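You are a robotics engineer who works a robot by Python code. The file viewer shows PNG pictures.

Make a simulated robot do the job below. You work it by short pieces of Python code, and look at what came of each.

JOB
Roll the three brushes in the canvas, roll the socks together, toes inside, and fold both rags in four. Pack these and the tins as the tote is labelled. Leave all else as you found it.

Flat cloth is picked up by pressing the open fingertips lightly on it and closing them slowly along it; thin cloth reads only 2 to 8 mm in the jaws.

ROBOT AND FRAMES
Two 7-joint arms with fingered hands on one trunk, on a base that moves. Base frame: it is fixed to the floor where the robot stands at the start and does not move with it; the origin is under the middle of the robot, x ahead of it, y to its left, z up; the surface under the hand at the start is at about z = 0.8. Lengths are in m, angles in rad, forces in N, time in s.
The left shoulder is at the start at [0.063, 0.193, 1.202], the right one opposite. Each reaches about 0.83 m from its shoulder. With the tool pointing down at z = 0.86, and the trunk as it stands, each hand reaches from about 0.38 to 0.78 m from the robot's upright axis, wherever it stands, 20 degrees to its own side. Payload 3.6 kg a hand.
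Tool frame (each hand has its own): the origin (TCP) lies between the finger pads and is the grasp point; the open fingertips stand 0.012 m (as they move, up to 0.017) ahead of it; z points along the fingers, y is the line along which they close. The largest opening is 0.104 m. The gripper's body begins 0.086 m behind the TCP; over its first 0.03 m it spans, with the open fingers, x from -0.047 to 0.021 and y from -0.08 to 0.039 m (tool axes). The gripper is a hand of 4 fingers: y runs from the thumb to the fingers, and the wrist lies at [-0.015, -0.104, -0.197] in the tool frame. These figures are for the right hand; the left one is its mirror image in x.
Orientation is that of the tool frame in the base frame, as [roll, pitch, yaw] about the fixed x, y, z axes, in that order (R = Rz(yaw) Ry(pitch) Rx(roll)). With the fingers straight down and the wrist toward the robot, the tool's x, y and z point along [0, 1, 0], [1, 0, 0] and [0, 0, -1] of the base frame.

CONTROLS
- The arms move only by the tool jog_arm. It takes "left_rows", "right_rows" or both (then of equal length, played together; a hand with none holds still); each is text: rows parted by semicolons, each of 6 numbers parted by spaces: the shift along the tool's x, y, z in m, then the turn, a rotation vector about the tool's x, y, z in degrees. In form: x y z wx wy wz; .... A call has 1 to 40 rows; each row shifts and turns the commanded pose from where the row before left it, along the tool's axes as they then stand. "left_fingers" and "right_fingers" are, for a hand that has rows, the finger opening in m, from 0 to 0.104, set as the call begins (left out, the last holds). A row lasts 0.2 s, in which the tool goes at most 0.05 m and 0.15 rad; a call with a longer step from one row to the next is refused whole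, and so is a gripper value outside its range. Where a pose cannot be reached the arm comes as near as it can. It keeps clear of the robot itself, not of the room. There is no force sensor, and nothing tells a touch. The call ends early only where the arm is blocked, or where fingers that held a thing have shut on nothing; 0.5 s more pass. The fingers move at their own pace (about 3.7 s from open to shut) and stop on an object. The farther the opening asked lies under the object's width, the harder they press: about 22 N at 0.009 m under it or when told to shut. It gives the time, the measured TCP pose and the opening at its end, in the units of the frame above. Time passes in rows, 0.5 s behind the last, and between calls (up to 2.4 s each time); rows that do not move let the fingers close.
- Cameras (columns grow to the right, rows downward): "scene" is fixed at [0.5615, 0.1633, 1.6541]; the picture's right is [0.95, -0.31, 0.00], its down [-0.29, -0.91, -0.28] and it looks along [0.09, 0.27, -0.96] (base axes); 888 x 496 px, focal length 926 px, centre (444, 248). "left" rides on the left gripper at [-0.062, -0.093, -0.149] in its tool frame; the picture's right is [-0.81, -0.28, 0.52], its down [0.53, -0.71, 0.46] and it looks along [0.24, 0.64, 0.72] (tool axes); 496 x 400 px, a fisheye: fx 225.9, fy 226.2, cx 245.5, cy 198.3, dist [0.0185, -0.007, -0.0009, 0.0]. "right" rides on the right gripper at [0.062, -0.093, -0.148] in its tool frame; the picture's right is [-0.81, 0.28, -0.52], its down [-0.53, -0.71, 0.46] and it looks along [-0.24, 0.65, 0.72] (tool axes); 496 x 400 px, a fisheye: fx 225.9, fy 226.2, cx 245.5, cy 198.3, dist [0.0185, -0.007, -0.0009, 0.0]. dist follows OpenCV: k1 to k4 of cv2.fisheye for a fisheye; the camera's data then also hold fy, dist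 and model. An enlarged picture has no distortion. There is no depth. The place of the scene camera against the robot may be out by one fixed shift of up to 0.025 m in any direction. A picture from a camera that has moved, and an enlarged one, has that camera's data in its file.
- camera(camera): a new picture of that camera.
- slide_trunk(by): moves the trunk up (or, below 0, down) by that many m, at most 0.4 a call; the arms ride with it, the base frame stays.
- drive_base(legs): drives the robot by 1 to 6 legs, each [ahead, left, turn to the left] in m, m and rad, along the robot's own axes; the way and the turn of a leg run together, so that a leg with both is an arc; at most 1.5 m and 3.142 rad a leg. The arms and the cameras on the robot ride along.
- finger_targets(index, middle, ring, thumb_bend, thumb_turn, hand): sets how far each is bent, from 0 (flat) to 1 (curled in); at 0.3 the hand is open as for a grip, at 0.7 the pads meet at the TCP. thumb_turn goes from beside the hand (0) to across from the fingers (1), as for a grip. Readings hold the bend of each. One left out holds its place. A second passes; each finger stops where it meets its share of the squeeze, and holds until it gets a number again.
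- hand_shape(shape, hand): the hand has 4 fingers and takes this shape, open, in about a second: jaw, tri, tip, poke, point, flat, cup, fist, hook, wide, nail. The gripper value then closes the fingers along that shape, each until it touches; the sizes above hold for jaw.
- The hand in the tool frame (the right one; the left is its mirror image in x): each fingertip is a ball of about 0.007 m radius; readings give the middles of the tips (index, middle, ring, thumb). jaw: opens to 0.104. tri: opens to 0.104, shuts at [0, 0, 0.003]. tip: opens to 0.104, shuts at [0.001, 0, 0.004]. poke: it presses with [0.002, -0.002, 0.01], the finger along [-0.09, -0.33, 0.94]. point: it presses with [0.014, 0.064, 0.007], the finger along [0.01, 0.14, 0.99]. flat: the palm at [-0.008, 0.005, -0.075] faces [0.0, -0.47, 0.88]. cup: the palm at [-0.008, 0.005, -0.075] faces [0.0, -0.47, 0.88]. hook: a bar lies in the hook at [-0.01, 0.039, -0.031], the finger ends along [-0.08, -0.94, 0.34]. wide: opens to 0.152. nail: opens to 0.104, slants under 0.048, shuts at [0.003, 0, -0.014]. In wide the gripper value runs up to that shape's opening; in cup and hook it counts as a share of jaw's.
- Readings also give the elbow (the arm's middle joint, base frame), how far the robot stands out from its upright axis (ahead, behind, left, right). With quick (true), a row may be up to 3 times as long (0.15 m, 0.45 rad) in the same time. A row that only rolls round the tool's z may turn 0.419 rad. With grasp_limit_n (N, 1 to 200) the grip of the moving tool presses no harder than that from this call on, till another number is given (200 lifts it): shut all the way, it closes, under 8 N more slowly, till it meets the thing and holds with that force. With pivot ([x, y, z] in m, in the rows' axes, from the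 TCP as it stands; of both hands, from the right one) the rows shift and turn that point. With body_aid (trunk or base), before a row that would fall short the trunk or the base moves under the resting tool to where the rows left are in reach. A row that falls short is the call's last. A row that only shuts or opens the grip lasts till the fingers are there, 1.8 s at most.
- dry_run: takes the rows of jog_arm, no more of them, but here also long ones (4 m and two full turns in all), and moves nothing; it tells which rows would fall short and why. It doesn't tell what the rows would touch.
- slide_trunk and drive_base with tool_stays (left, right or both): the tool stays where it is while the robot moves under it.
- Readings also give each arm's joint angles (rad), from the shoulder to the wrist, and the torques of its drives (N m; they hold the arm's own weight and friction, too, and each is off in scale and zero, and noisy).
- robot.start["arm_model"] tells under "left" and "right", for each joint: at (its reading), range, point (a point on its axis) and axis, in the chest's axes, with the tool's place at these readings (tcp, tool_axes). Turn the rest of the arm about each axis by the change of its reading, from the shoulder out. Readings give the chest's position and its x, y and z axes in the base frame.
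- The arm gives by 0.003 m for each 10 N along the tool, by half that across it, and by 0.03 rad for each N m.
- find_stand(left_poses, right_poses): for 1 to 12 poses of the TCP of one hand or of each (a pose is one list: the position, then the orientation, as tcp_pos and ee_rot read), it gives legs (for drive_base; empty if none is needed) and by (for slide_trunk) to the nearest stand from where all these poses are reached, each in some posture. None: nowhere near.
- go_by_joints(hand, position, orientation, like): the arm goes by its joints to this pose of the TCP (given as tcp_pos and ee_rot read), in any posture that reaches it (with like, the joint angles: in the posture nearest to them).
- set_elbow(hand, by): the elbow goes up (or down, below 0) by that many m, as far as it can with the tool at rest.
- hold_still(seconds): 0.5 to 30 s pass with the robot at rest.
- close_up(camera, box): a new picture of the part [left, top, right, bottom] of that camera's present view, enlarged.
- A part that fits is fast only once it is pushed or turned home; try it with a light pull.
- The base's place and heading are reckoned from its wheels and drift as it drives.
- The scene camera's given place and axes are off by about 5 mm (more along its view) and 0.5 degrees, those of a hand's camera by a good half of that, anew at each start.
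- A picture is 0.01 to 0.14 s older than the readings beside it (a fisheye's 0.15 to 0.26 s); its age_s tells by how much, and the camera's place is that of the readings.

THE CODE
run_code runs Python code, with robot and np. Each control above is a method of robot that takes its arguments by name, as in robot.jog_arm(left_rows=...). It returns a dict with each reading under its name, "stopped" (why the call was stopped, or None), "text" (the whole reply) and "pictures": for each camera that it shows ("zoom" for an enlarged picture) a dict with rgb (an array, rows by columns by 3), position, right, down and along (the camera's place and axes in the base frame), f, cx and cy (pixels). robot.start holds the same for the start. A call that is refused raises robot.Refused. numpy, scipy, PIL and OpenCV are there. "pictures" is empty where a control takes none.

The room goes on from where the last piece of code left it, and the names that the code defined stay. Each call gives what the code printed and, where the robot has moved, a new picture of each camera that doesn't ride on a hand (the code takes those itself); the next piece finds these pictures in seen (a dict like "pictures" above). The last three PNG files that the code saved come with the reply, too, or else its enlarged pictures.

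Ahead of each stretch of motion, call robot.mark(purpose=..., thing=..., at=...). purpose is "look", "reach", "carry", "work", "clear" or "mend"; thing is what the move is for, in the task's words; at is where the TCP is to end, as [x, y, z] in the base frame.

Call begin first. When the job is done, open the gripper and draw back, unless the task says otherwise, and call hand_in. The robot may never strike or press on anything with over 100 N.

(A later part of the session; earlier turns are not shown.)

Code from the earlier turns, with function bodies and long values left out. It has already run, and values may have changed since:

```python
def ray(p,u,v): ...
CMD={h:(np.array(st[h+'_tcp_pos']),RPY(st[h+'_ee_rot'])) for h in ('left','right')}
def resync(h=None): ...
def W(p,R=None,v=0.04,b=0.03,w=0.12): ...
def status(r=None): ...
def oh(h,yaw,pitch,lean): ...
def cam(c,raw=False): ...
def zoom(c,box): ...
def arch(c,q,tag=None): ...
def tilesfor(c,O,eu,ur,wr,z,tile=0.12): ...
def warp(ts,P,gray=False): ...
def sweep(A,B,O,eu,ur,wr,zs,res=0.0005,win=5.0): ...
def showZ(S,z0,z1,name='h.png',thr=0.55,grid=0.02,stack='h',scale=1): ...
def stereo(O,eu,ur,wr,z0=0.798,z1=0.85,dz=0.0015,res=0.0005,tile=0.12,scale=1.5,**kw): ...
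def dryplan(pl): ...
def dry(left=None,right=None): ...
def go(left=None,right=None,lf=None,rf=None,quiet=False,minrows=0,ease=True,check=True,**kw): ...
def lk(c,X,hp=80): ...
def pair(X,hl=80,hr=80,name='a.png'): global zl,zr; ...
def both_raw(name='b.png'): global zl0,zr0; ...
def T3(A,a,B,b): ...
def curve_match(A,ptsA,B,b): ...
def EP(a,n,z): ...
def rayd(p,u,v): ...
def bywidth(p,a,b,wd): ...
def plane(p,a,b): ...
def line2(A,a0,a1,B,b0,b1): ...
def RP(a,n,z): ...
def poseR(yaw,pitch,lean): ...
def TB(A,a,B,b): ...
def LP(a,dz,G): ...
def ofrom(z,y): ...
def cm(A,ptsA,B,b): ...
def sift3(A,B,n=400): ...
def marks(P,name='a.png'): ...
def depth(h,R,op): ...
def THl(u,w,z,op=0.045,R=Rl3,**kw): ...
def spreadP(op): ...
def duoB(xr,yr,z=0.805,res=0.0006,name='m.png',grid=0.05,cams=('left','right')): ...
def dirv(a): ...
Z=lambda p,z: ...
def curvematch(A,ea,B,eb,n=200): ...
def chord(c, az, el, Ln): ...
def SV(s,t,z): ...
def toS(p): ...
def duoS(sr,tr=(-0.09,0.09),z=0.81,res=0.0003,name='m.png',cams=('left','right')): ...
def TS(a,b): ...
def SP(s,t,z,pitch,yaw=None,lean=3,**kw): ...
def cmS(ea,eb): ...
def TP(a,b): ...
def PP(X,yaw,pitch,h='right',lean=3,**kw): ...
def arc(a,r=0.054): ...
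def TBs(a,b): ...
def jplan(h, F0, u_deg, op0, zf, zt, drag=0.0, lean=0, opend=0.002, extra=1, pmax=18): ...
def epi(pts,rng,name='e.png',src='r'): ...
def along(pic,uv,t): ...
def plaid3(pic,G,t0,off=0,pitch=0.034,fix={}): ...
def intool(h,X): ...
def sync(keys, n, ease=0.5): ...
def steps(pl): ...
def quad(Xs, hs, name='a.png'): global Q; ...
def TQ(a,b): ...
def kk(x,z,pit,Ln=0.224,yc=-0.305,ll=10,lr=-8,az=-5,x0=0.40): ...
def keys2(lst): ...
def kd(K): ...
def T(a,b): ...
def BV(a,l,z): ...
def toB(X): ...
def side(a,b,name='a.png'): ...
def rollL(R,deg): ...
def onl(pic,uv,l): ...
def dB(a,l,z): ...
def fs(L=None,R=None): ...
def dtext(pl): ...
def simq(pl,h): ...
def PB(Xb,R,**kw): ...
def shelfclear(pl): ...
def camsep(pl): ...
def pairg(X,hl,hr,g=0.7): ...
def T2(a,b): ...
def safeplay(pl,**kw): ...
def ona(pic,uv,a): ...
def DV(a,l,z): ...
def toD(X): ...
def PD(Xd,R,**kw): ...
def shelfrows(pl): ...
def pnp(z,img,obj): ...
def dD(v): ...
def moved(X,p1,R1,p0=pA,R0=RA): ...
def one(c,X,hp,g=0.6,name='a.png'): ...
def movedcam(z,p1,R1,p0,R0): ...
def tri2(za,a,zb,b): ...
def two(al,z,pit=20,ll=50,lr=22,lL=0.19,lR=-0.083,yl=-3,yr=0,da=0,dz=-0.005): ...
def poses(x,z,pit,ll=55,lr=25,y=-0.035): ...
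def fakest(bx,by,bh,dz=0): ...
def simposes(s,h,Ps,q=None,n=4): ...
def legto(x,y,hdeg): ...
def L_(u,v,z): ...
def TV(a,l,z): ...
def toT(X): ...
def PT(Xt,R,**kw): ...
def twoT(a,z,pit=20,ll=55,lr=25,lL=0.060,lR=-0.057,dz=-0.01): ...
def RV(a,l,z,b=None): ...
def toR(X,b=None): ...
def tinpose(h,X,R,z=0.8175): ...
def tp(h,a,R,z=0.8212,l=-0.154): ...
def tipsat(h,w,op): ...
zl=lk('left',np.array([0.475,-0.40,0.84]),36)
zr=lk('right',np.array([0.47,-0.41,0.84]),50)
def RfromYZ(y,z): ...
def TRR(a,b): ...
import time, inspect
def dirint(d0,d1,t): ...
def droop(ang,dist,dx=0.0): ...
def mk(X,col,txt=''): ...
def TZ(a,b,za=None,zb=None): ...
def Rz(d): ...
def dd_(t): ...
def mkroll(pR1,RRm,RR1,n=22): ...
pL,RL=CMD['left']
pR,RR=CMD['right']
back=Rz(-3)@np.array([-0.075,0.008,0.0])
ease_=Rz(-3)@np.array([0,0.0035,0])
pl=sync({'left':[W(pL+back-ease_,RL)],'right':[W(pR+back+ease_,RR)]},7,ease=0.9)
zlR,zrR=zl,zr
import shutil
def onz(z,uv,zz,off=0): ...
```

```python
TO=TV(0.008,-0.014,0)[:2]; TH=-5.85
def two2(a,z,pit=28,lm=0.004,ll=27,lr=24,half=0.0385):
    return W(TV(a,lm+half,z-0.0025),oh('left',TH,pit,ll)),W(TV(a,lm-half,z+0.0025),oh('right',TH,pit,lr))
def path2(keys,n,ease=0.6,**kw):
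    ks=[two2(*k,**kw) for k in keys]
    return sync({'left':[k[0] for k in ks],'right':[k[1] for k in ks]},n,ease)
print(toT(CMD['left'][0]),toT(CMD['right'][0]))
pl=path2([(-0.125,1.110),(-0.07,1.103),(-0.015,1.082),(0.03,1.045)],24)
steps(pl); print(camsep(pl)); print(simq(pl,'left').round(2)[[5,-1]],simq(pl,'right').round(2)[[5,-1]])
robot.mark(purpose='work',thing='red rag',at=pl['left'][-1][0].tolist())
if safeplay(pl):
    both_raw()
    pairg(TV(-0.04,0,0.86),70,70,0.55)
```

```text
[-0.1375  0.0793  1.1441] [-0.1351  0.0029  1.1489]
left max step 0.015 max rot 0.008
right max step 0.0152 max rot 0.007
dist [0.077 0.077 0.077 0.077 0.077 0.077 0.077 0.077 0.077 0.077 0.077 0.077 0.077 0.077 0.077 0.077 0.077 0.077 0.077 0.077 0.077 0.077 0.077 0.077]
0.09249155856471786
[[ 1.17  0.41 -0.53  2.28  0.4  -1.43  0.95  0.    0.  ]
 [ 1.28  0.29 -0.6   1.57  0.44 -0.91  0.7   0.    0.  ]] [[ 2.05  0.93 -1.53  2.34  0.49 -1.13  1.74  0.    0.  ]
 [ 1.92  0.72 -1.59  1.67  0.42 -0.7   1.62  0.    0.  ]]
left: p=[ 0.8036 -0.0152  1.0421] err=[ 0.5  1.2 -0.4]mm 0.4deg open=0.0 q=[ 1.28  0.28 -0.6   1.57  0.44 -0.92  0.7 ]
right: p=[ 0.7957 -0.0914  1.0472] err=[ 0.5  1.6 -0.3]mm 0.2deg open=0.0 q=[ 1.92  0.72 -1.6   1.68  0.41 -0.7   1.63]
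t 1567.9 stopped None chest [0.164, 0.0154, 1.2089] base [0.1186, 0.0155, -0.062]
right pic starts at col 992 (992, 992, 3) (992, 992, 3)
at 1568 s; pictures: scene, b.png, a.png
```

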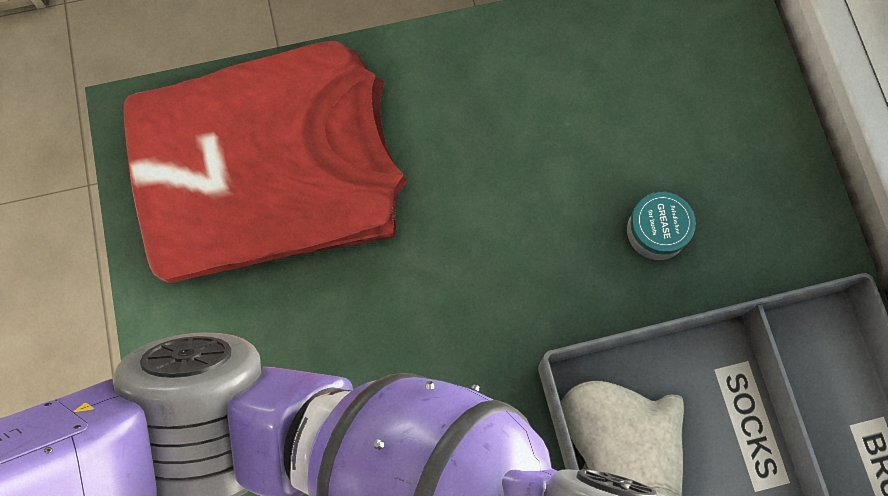

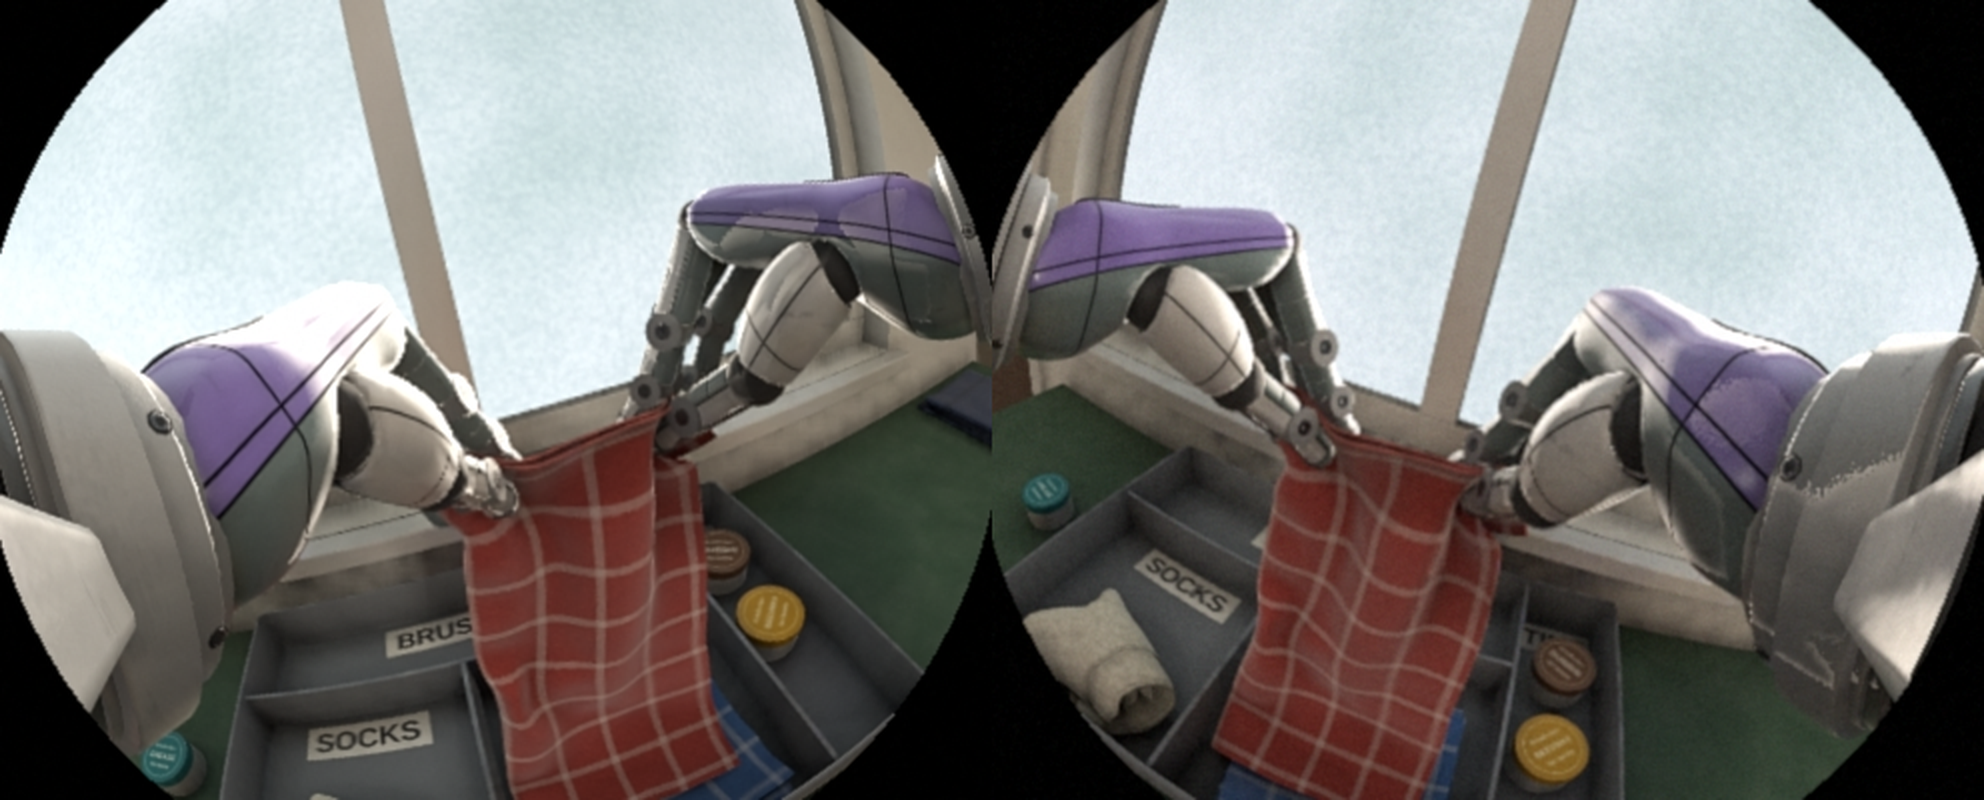

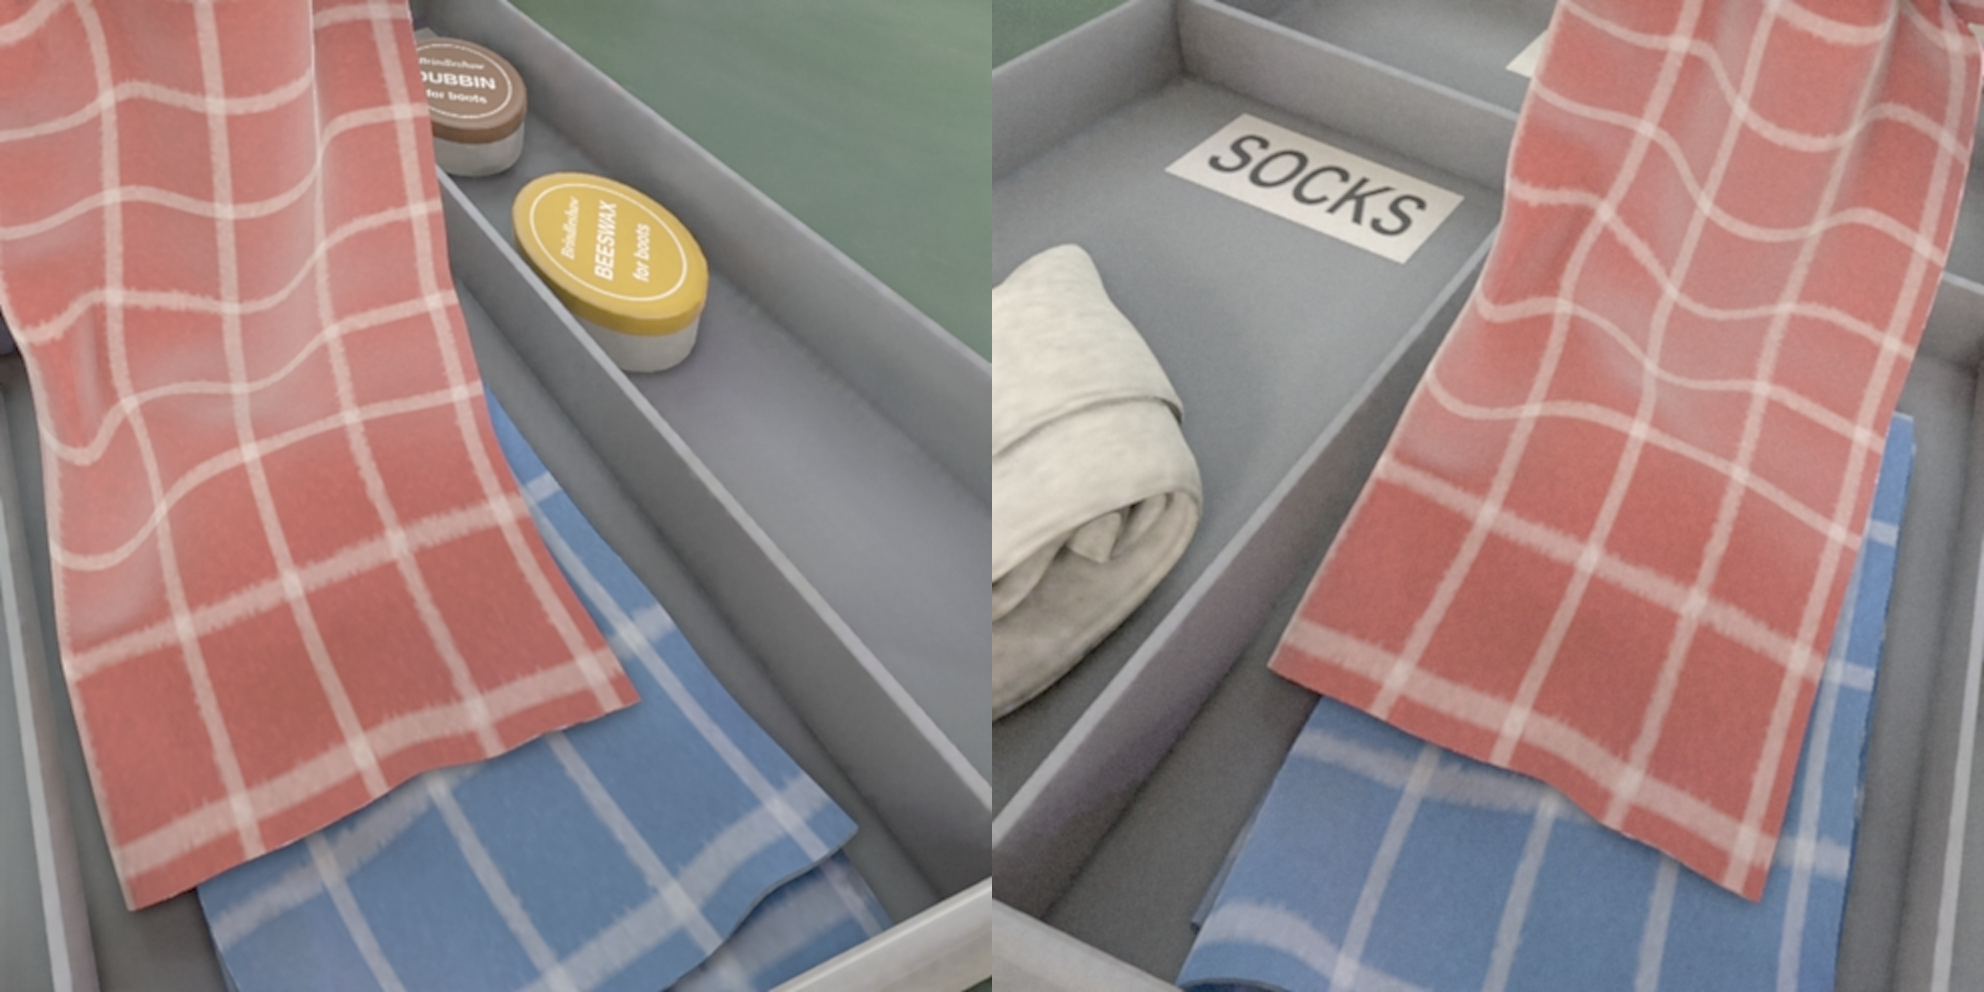

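```python
for nm,a,b in [('corner R',(638,702),(1760,902)),('corner L',(133,910),(1268,666)),('x0m',(363,757),(1515,722)),('x1m',(292,583),(1588,560)),('x2m',(248,452),(1638,428)),('x3m',(240,388),(1655,372)),('x4m',(230,297),(1668,292)),('x1r',(500,512),(1805,662)),('x1l',(180,625),(1487,512)),('blue x',(783,810),(1803,845)),('blue x2',(625,635),(1828,668))]:
    X,e=TBs(a,b); print(nm,toT(X),e)
```

```text
corner R [-0.0527 -0.0615  0.8065] [0.0001 0.0001]
corner L [-0.0516  0.0821  0.8138] [0. 0.]
x0m [-0.0448  0.0147  0.8164] [0.0003 0.0003]
x1m [-0.0118  0.0154  0.8212] [0.0004 0.0004]
x2m [0.0108 0.0158 0.8462] [0.0001 0.0001]
x3m [0.0127 0.0141 0.8745] [0.0004 0.0004]
x4m [0.0092 0.0133 0.9202] [0.0014 0.0014]
x1r [-0.0096 -0.0574  0.8074] [0. 0.]
x1l [-0.0098  0.0514  0.8183] [0.0002 0.0002]
blue x [-0.0725 -0.0575  0.8733] [0.0139 0.0139]
blue x2 [-0.0424 -0.0551  0.8624] [0.0138 0.0138]
at 1568 s; pictures: none, as the robot has not moved
```

```python
pl=path2([(0.005,1.060),(-0.035,1.061)],10,lm=0.004)
robot.mark(purpose='mend',thing='red rag',at=pl['left'][-1][0].tolist())
if safeplay(pl):
    pairg(TV(-0.04,0,0.86),70,70,0.55)
```

```text
left: p=[ 0.7392 -0.0088  1.0581] err=[ 0.8  0.9 -0.4]mm 0.4deg open=0.0 q=[ 1.17  0.35 -0.57  1.89  0.38 -1.1   0.8 ]
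right: p=[ 0.7316 -0.085   1.0632] err=[ 1.   1.3 -0.3]mm 0.2deg open=0.0 q=[ 1.92  0.83 -1.57  1.97  0.37 -0.88  1.69]
t 1570.4 stopped None chest [0.1638, 0.0154, 1.21] base [0.1186, 0.0155, -0.062]
right pic starts at col 992 (992, 992, 3) (992, 992, 3)
at 1571 s; pictures: scene, a.png
```

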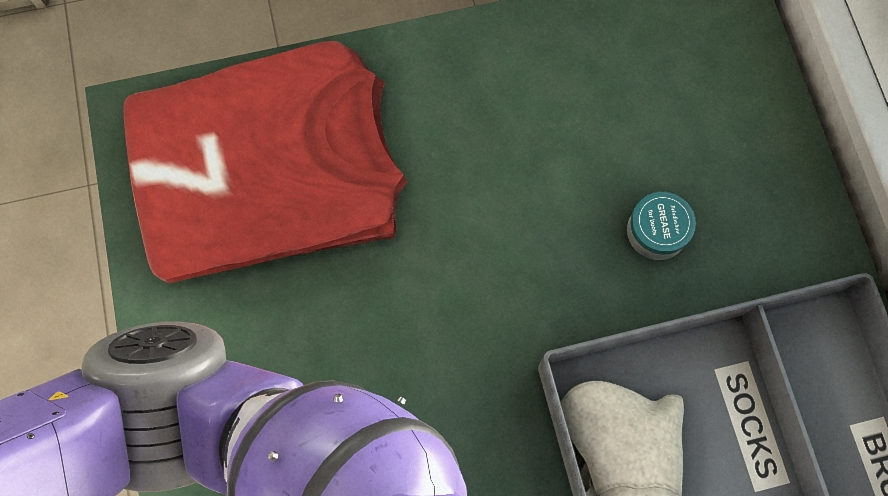

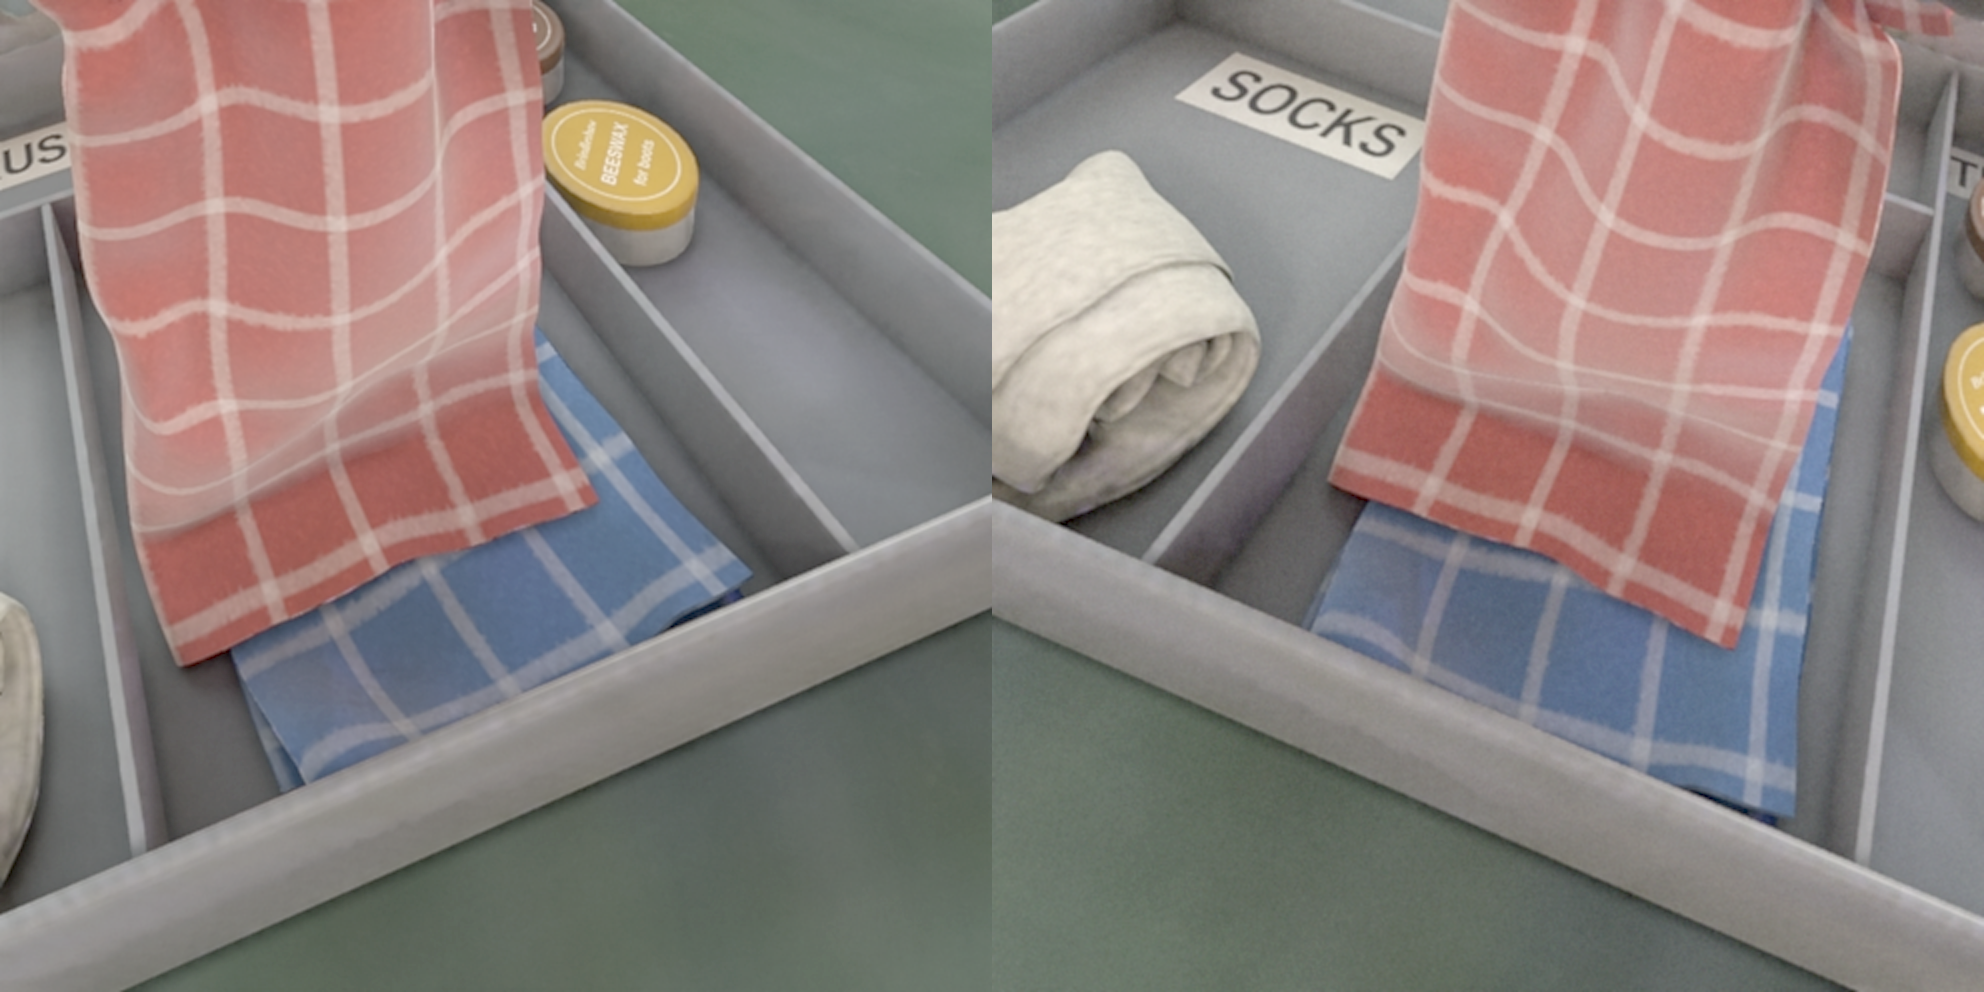

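```python
pl=path2([(0.025,1.036,28),(0.074,0.988,28),(0.084,0.962,27),(0.056,0.944,25),(0.018,0.918,23)],30,lm=0.012,ll=24,lr=29)
steps(pl); print(camsep(pl)); print(simq(pl,'left').round(2)[[15,-1]],simq(pl,'right').round(2)[[15,-1]])
robot.mark(purpose='work',thing='red rag',at=pl['left'][-1][0].tolist())
if safeplay(pl):
    both_raw()
    pairg(TV(0.01,0,0.86),125,125,0.55)
```

```text
left max step 0.0161 max rot 0.009
right max step 0.0161 max rot 0.014
dist [0.077 0.077 0.077 0.077 0.077 0.077 0.077 0.077 0.077 0.077 0.077 0.077 0.077 0.077 0.077 0.077 0.077 0.077 0.077 0.077 0.077 0.077 0.077 0.077 0.077 0.077
 0.077 0.077 0.077 0.077]
0.09348568563301261
[[ 1.31  0.21 -0.65  1.19  0.45 -0.65  0.59  0.    0.  ]
 [ 1.11  0.28 -0.64  1.46  0.36 -0.76  0.69  0.    0.  ]] [[ 1.75  0.56 -1.57  1.28  0.31 -0.37  1.67  0.    0.  ]
 [ 1.61  0.67 -1.52  1.53  0.18 -0.51  1.75  0.    0.  ]]
left: p=[ 0.7922 -0.0065  0.9157] err=[0.2 0.7 0.2]mm 0.3deg open=0.0 q=[ 1.12  0.28 -0.64  1.46  0.37 -0.76  0.69]
right: p=[ 0.785  -0.0824  0.9209] err=[0.9 1.4 0.4]mm 0.3deg open=0.0 q=[ 1.61  0.66 -1.51  1.53  0.18 -0.52  1.74]
t 1576.9 stopped None chest [0.1639, 0.0154, 1.2089] base [0.1186, 0.0155, -0.062]
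right pic starts at col 992 (992, 992, 3) (992, 992, 3)
at 1577 s; pictures: scene, b.png, a.png
```

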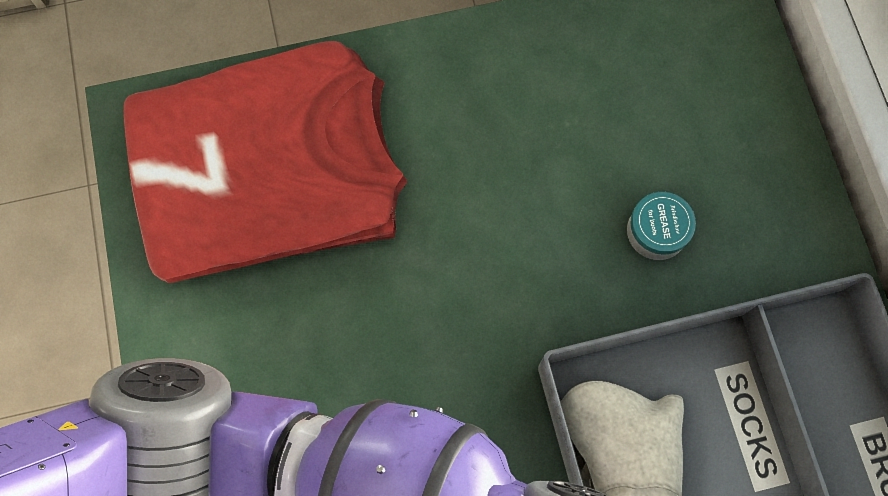

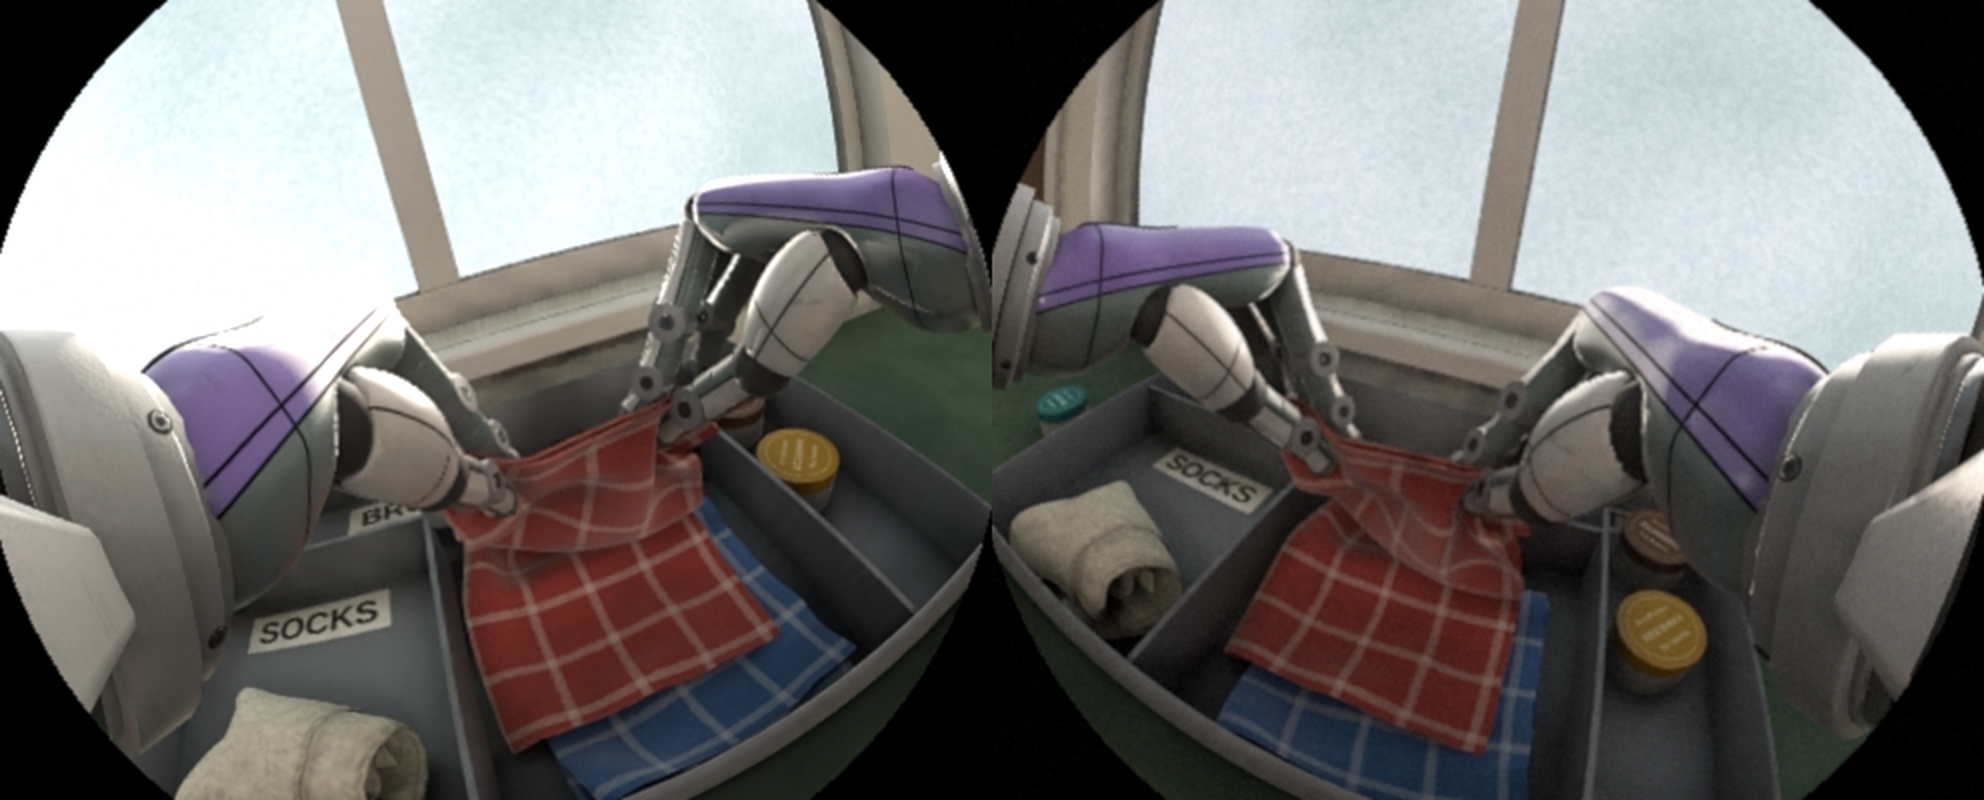

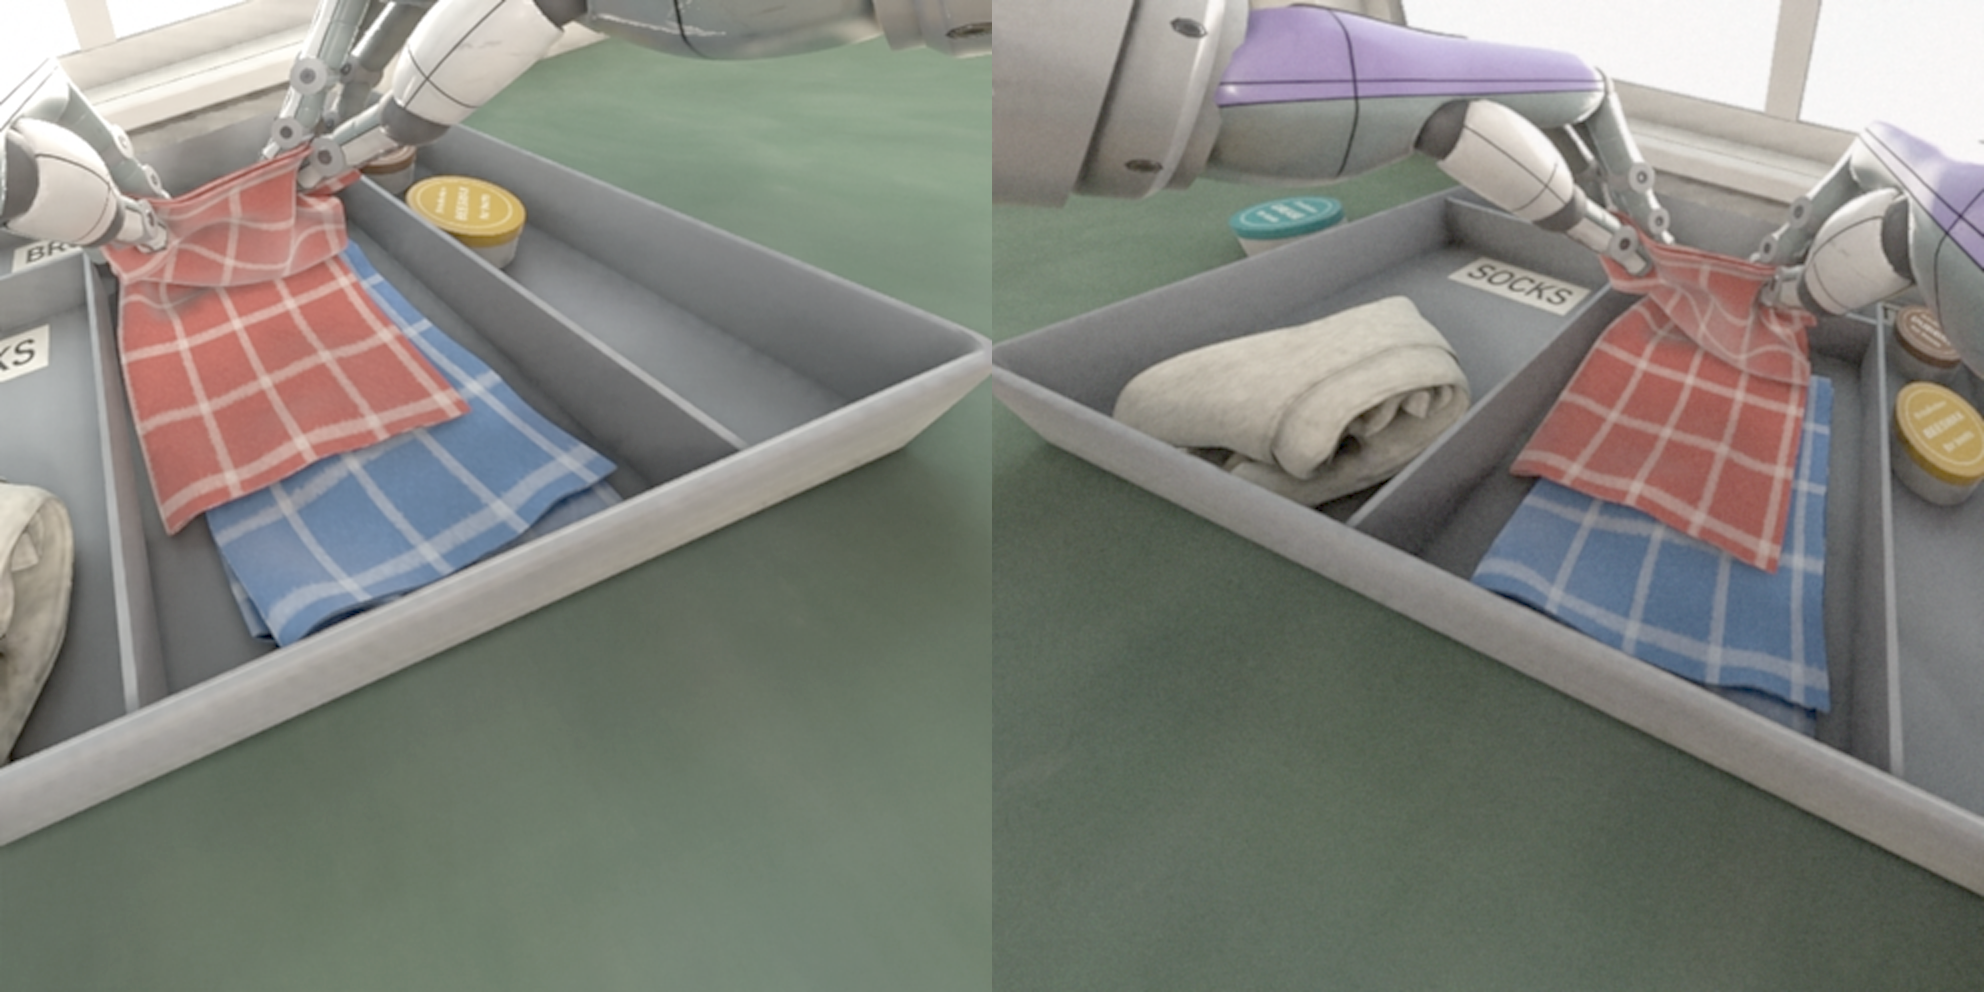

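```python
for nm,a,b in [('corner R',(469,411),(1776,572)),('corner L',(172,535),(1510,474)),('x0m',(302,446),(1640,492)),('x1m',(268,373),(1665,425)),('x2m',(243,318),(1688,375)),('x2l',(187,337),(1635,358)),('x2r',(348,278),(1800,410))]:
    X,e=TBs(a,b); print(nm,toT(X),e)
pairg((CMD['left'][0]+CMD['right'][0])/2,85,85,0.55)
```

```text
corner R [-0.0503 -0.0608  0.8109] [0.0006 0.0006]
corner L [-0.0519  0.0811  0.8089] [0.0001 0.0001]
x0m [-0.0406  0.0146  0.8117] [0.0003 0.0003]
x1m [-0.0134  0.0158  0.826 ] [0.0003 0.0003]
x2m [0.0145 0.0156 0.8343] [0.0005 0.0005]
x2l [0.0094 0.0485 0.8412] [0.0001 0.0001]
x2r [ 0.0273 -0.0571  0.819 ] [0.0006 0.0006]
right pic starts at col 992 (992, 992, 3) (992, 992, 3)
at 1577 s; pictures: a.png
```

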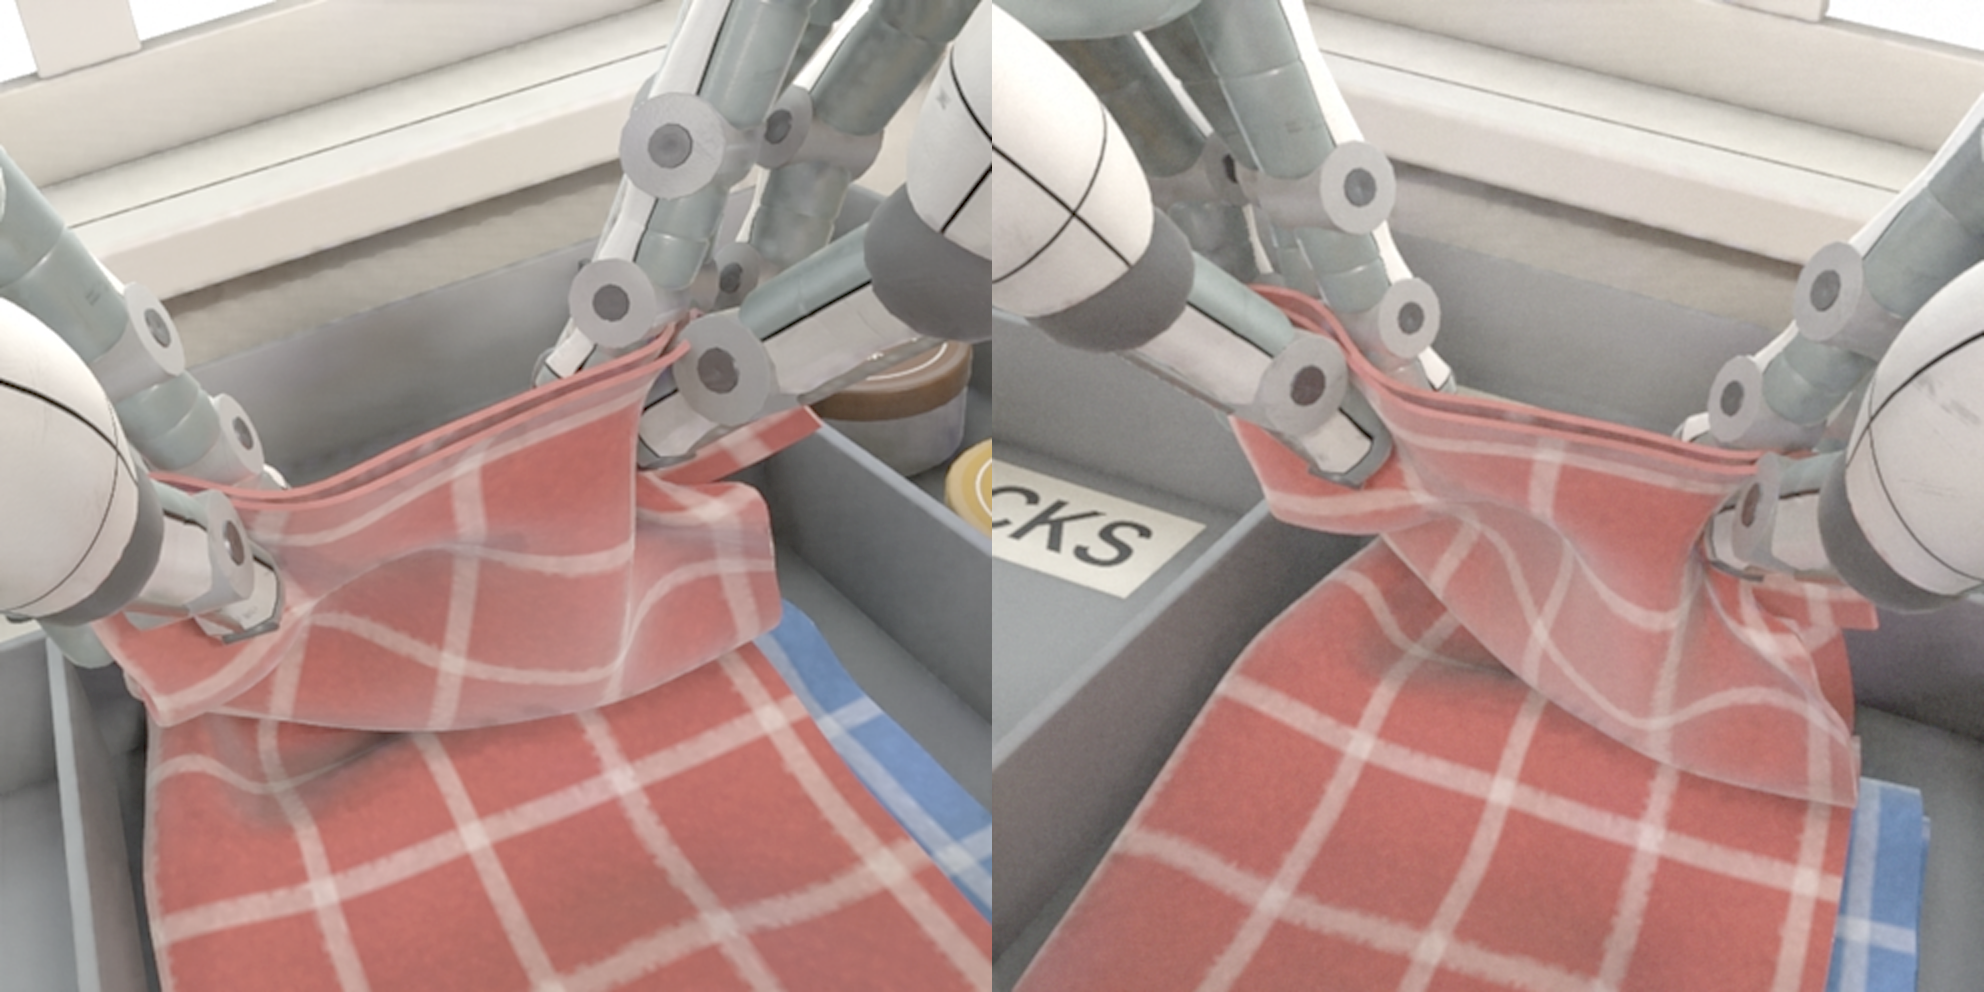

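```python
X,e=TBs((468,468),(1545,468)); print(toT(X),e)
lm_=0.012+(0.015-toT(X)[1]); print(lm_)
lm_=float(np.clip(lm_,0.006,0.016))
pl=path2([(-0.012,0.888,24),(-0.029,0.853,26)],12,lm=lm_,ll=23,lr=30)
print(camsep(pl)); print([toT(t) for t in tipsat('left',dict(p=pl['left'][-1][0],R=pl['left'][-1][1]),0)])
if safeplay(pl):
    both_raw()
    pairg(TV(-0.02,0,0.84),110,110,0.55)
```

```text
[0.0091 0.0095 0.9212] [0.0005 0.0005]
0.0175
0.0985033136477355
[array([-0.0217,  0.0474,  0.8526]), array([-0.0188,  0.0631,  0.8466]), array([-0.0175,  0.0803,  0.844 ]), array([-0.0345,  0.0533,  0.8447])]
left: p=[0.7454 0.0018 0.8508] err=[-0.2  0.2  0.3]mm 0.4deg open=0.0 q=[ 0.88  0.3  -0.62  1.56  0.18 -0.63  0.74]
right: p=[ 0.7385 -0.0742  0.8552] err=[ 0.7  0.8 -0.3]mm 0.3deg open=0.0 q=[ 1.32  0.68 -1.37  1.59 -0.21 -0.52  1.9 ]
t 1580.2 stopped None chest [0.1638, 0.0154, 1.2095] base [0.1186, 0.0155, -0.062]
right pic starts at col 992 (992, 992, 3) (992, 992, 3)
at 1580 s; pictures: scene, b.png, a.png
```

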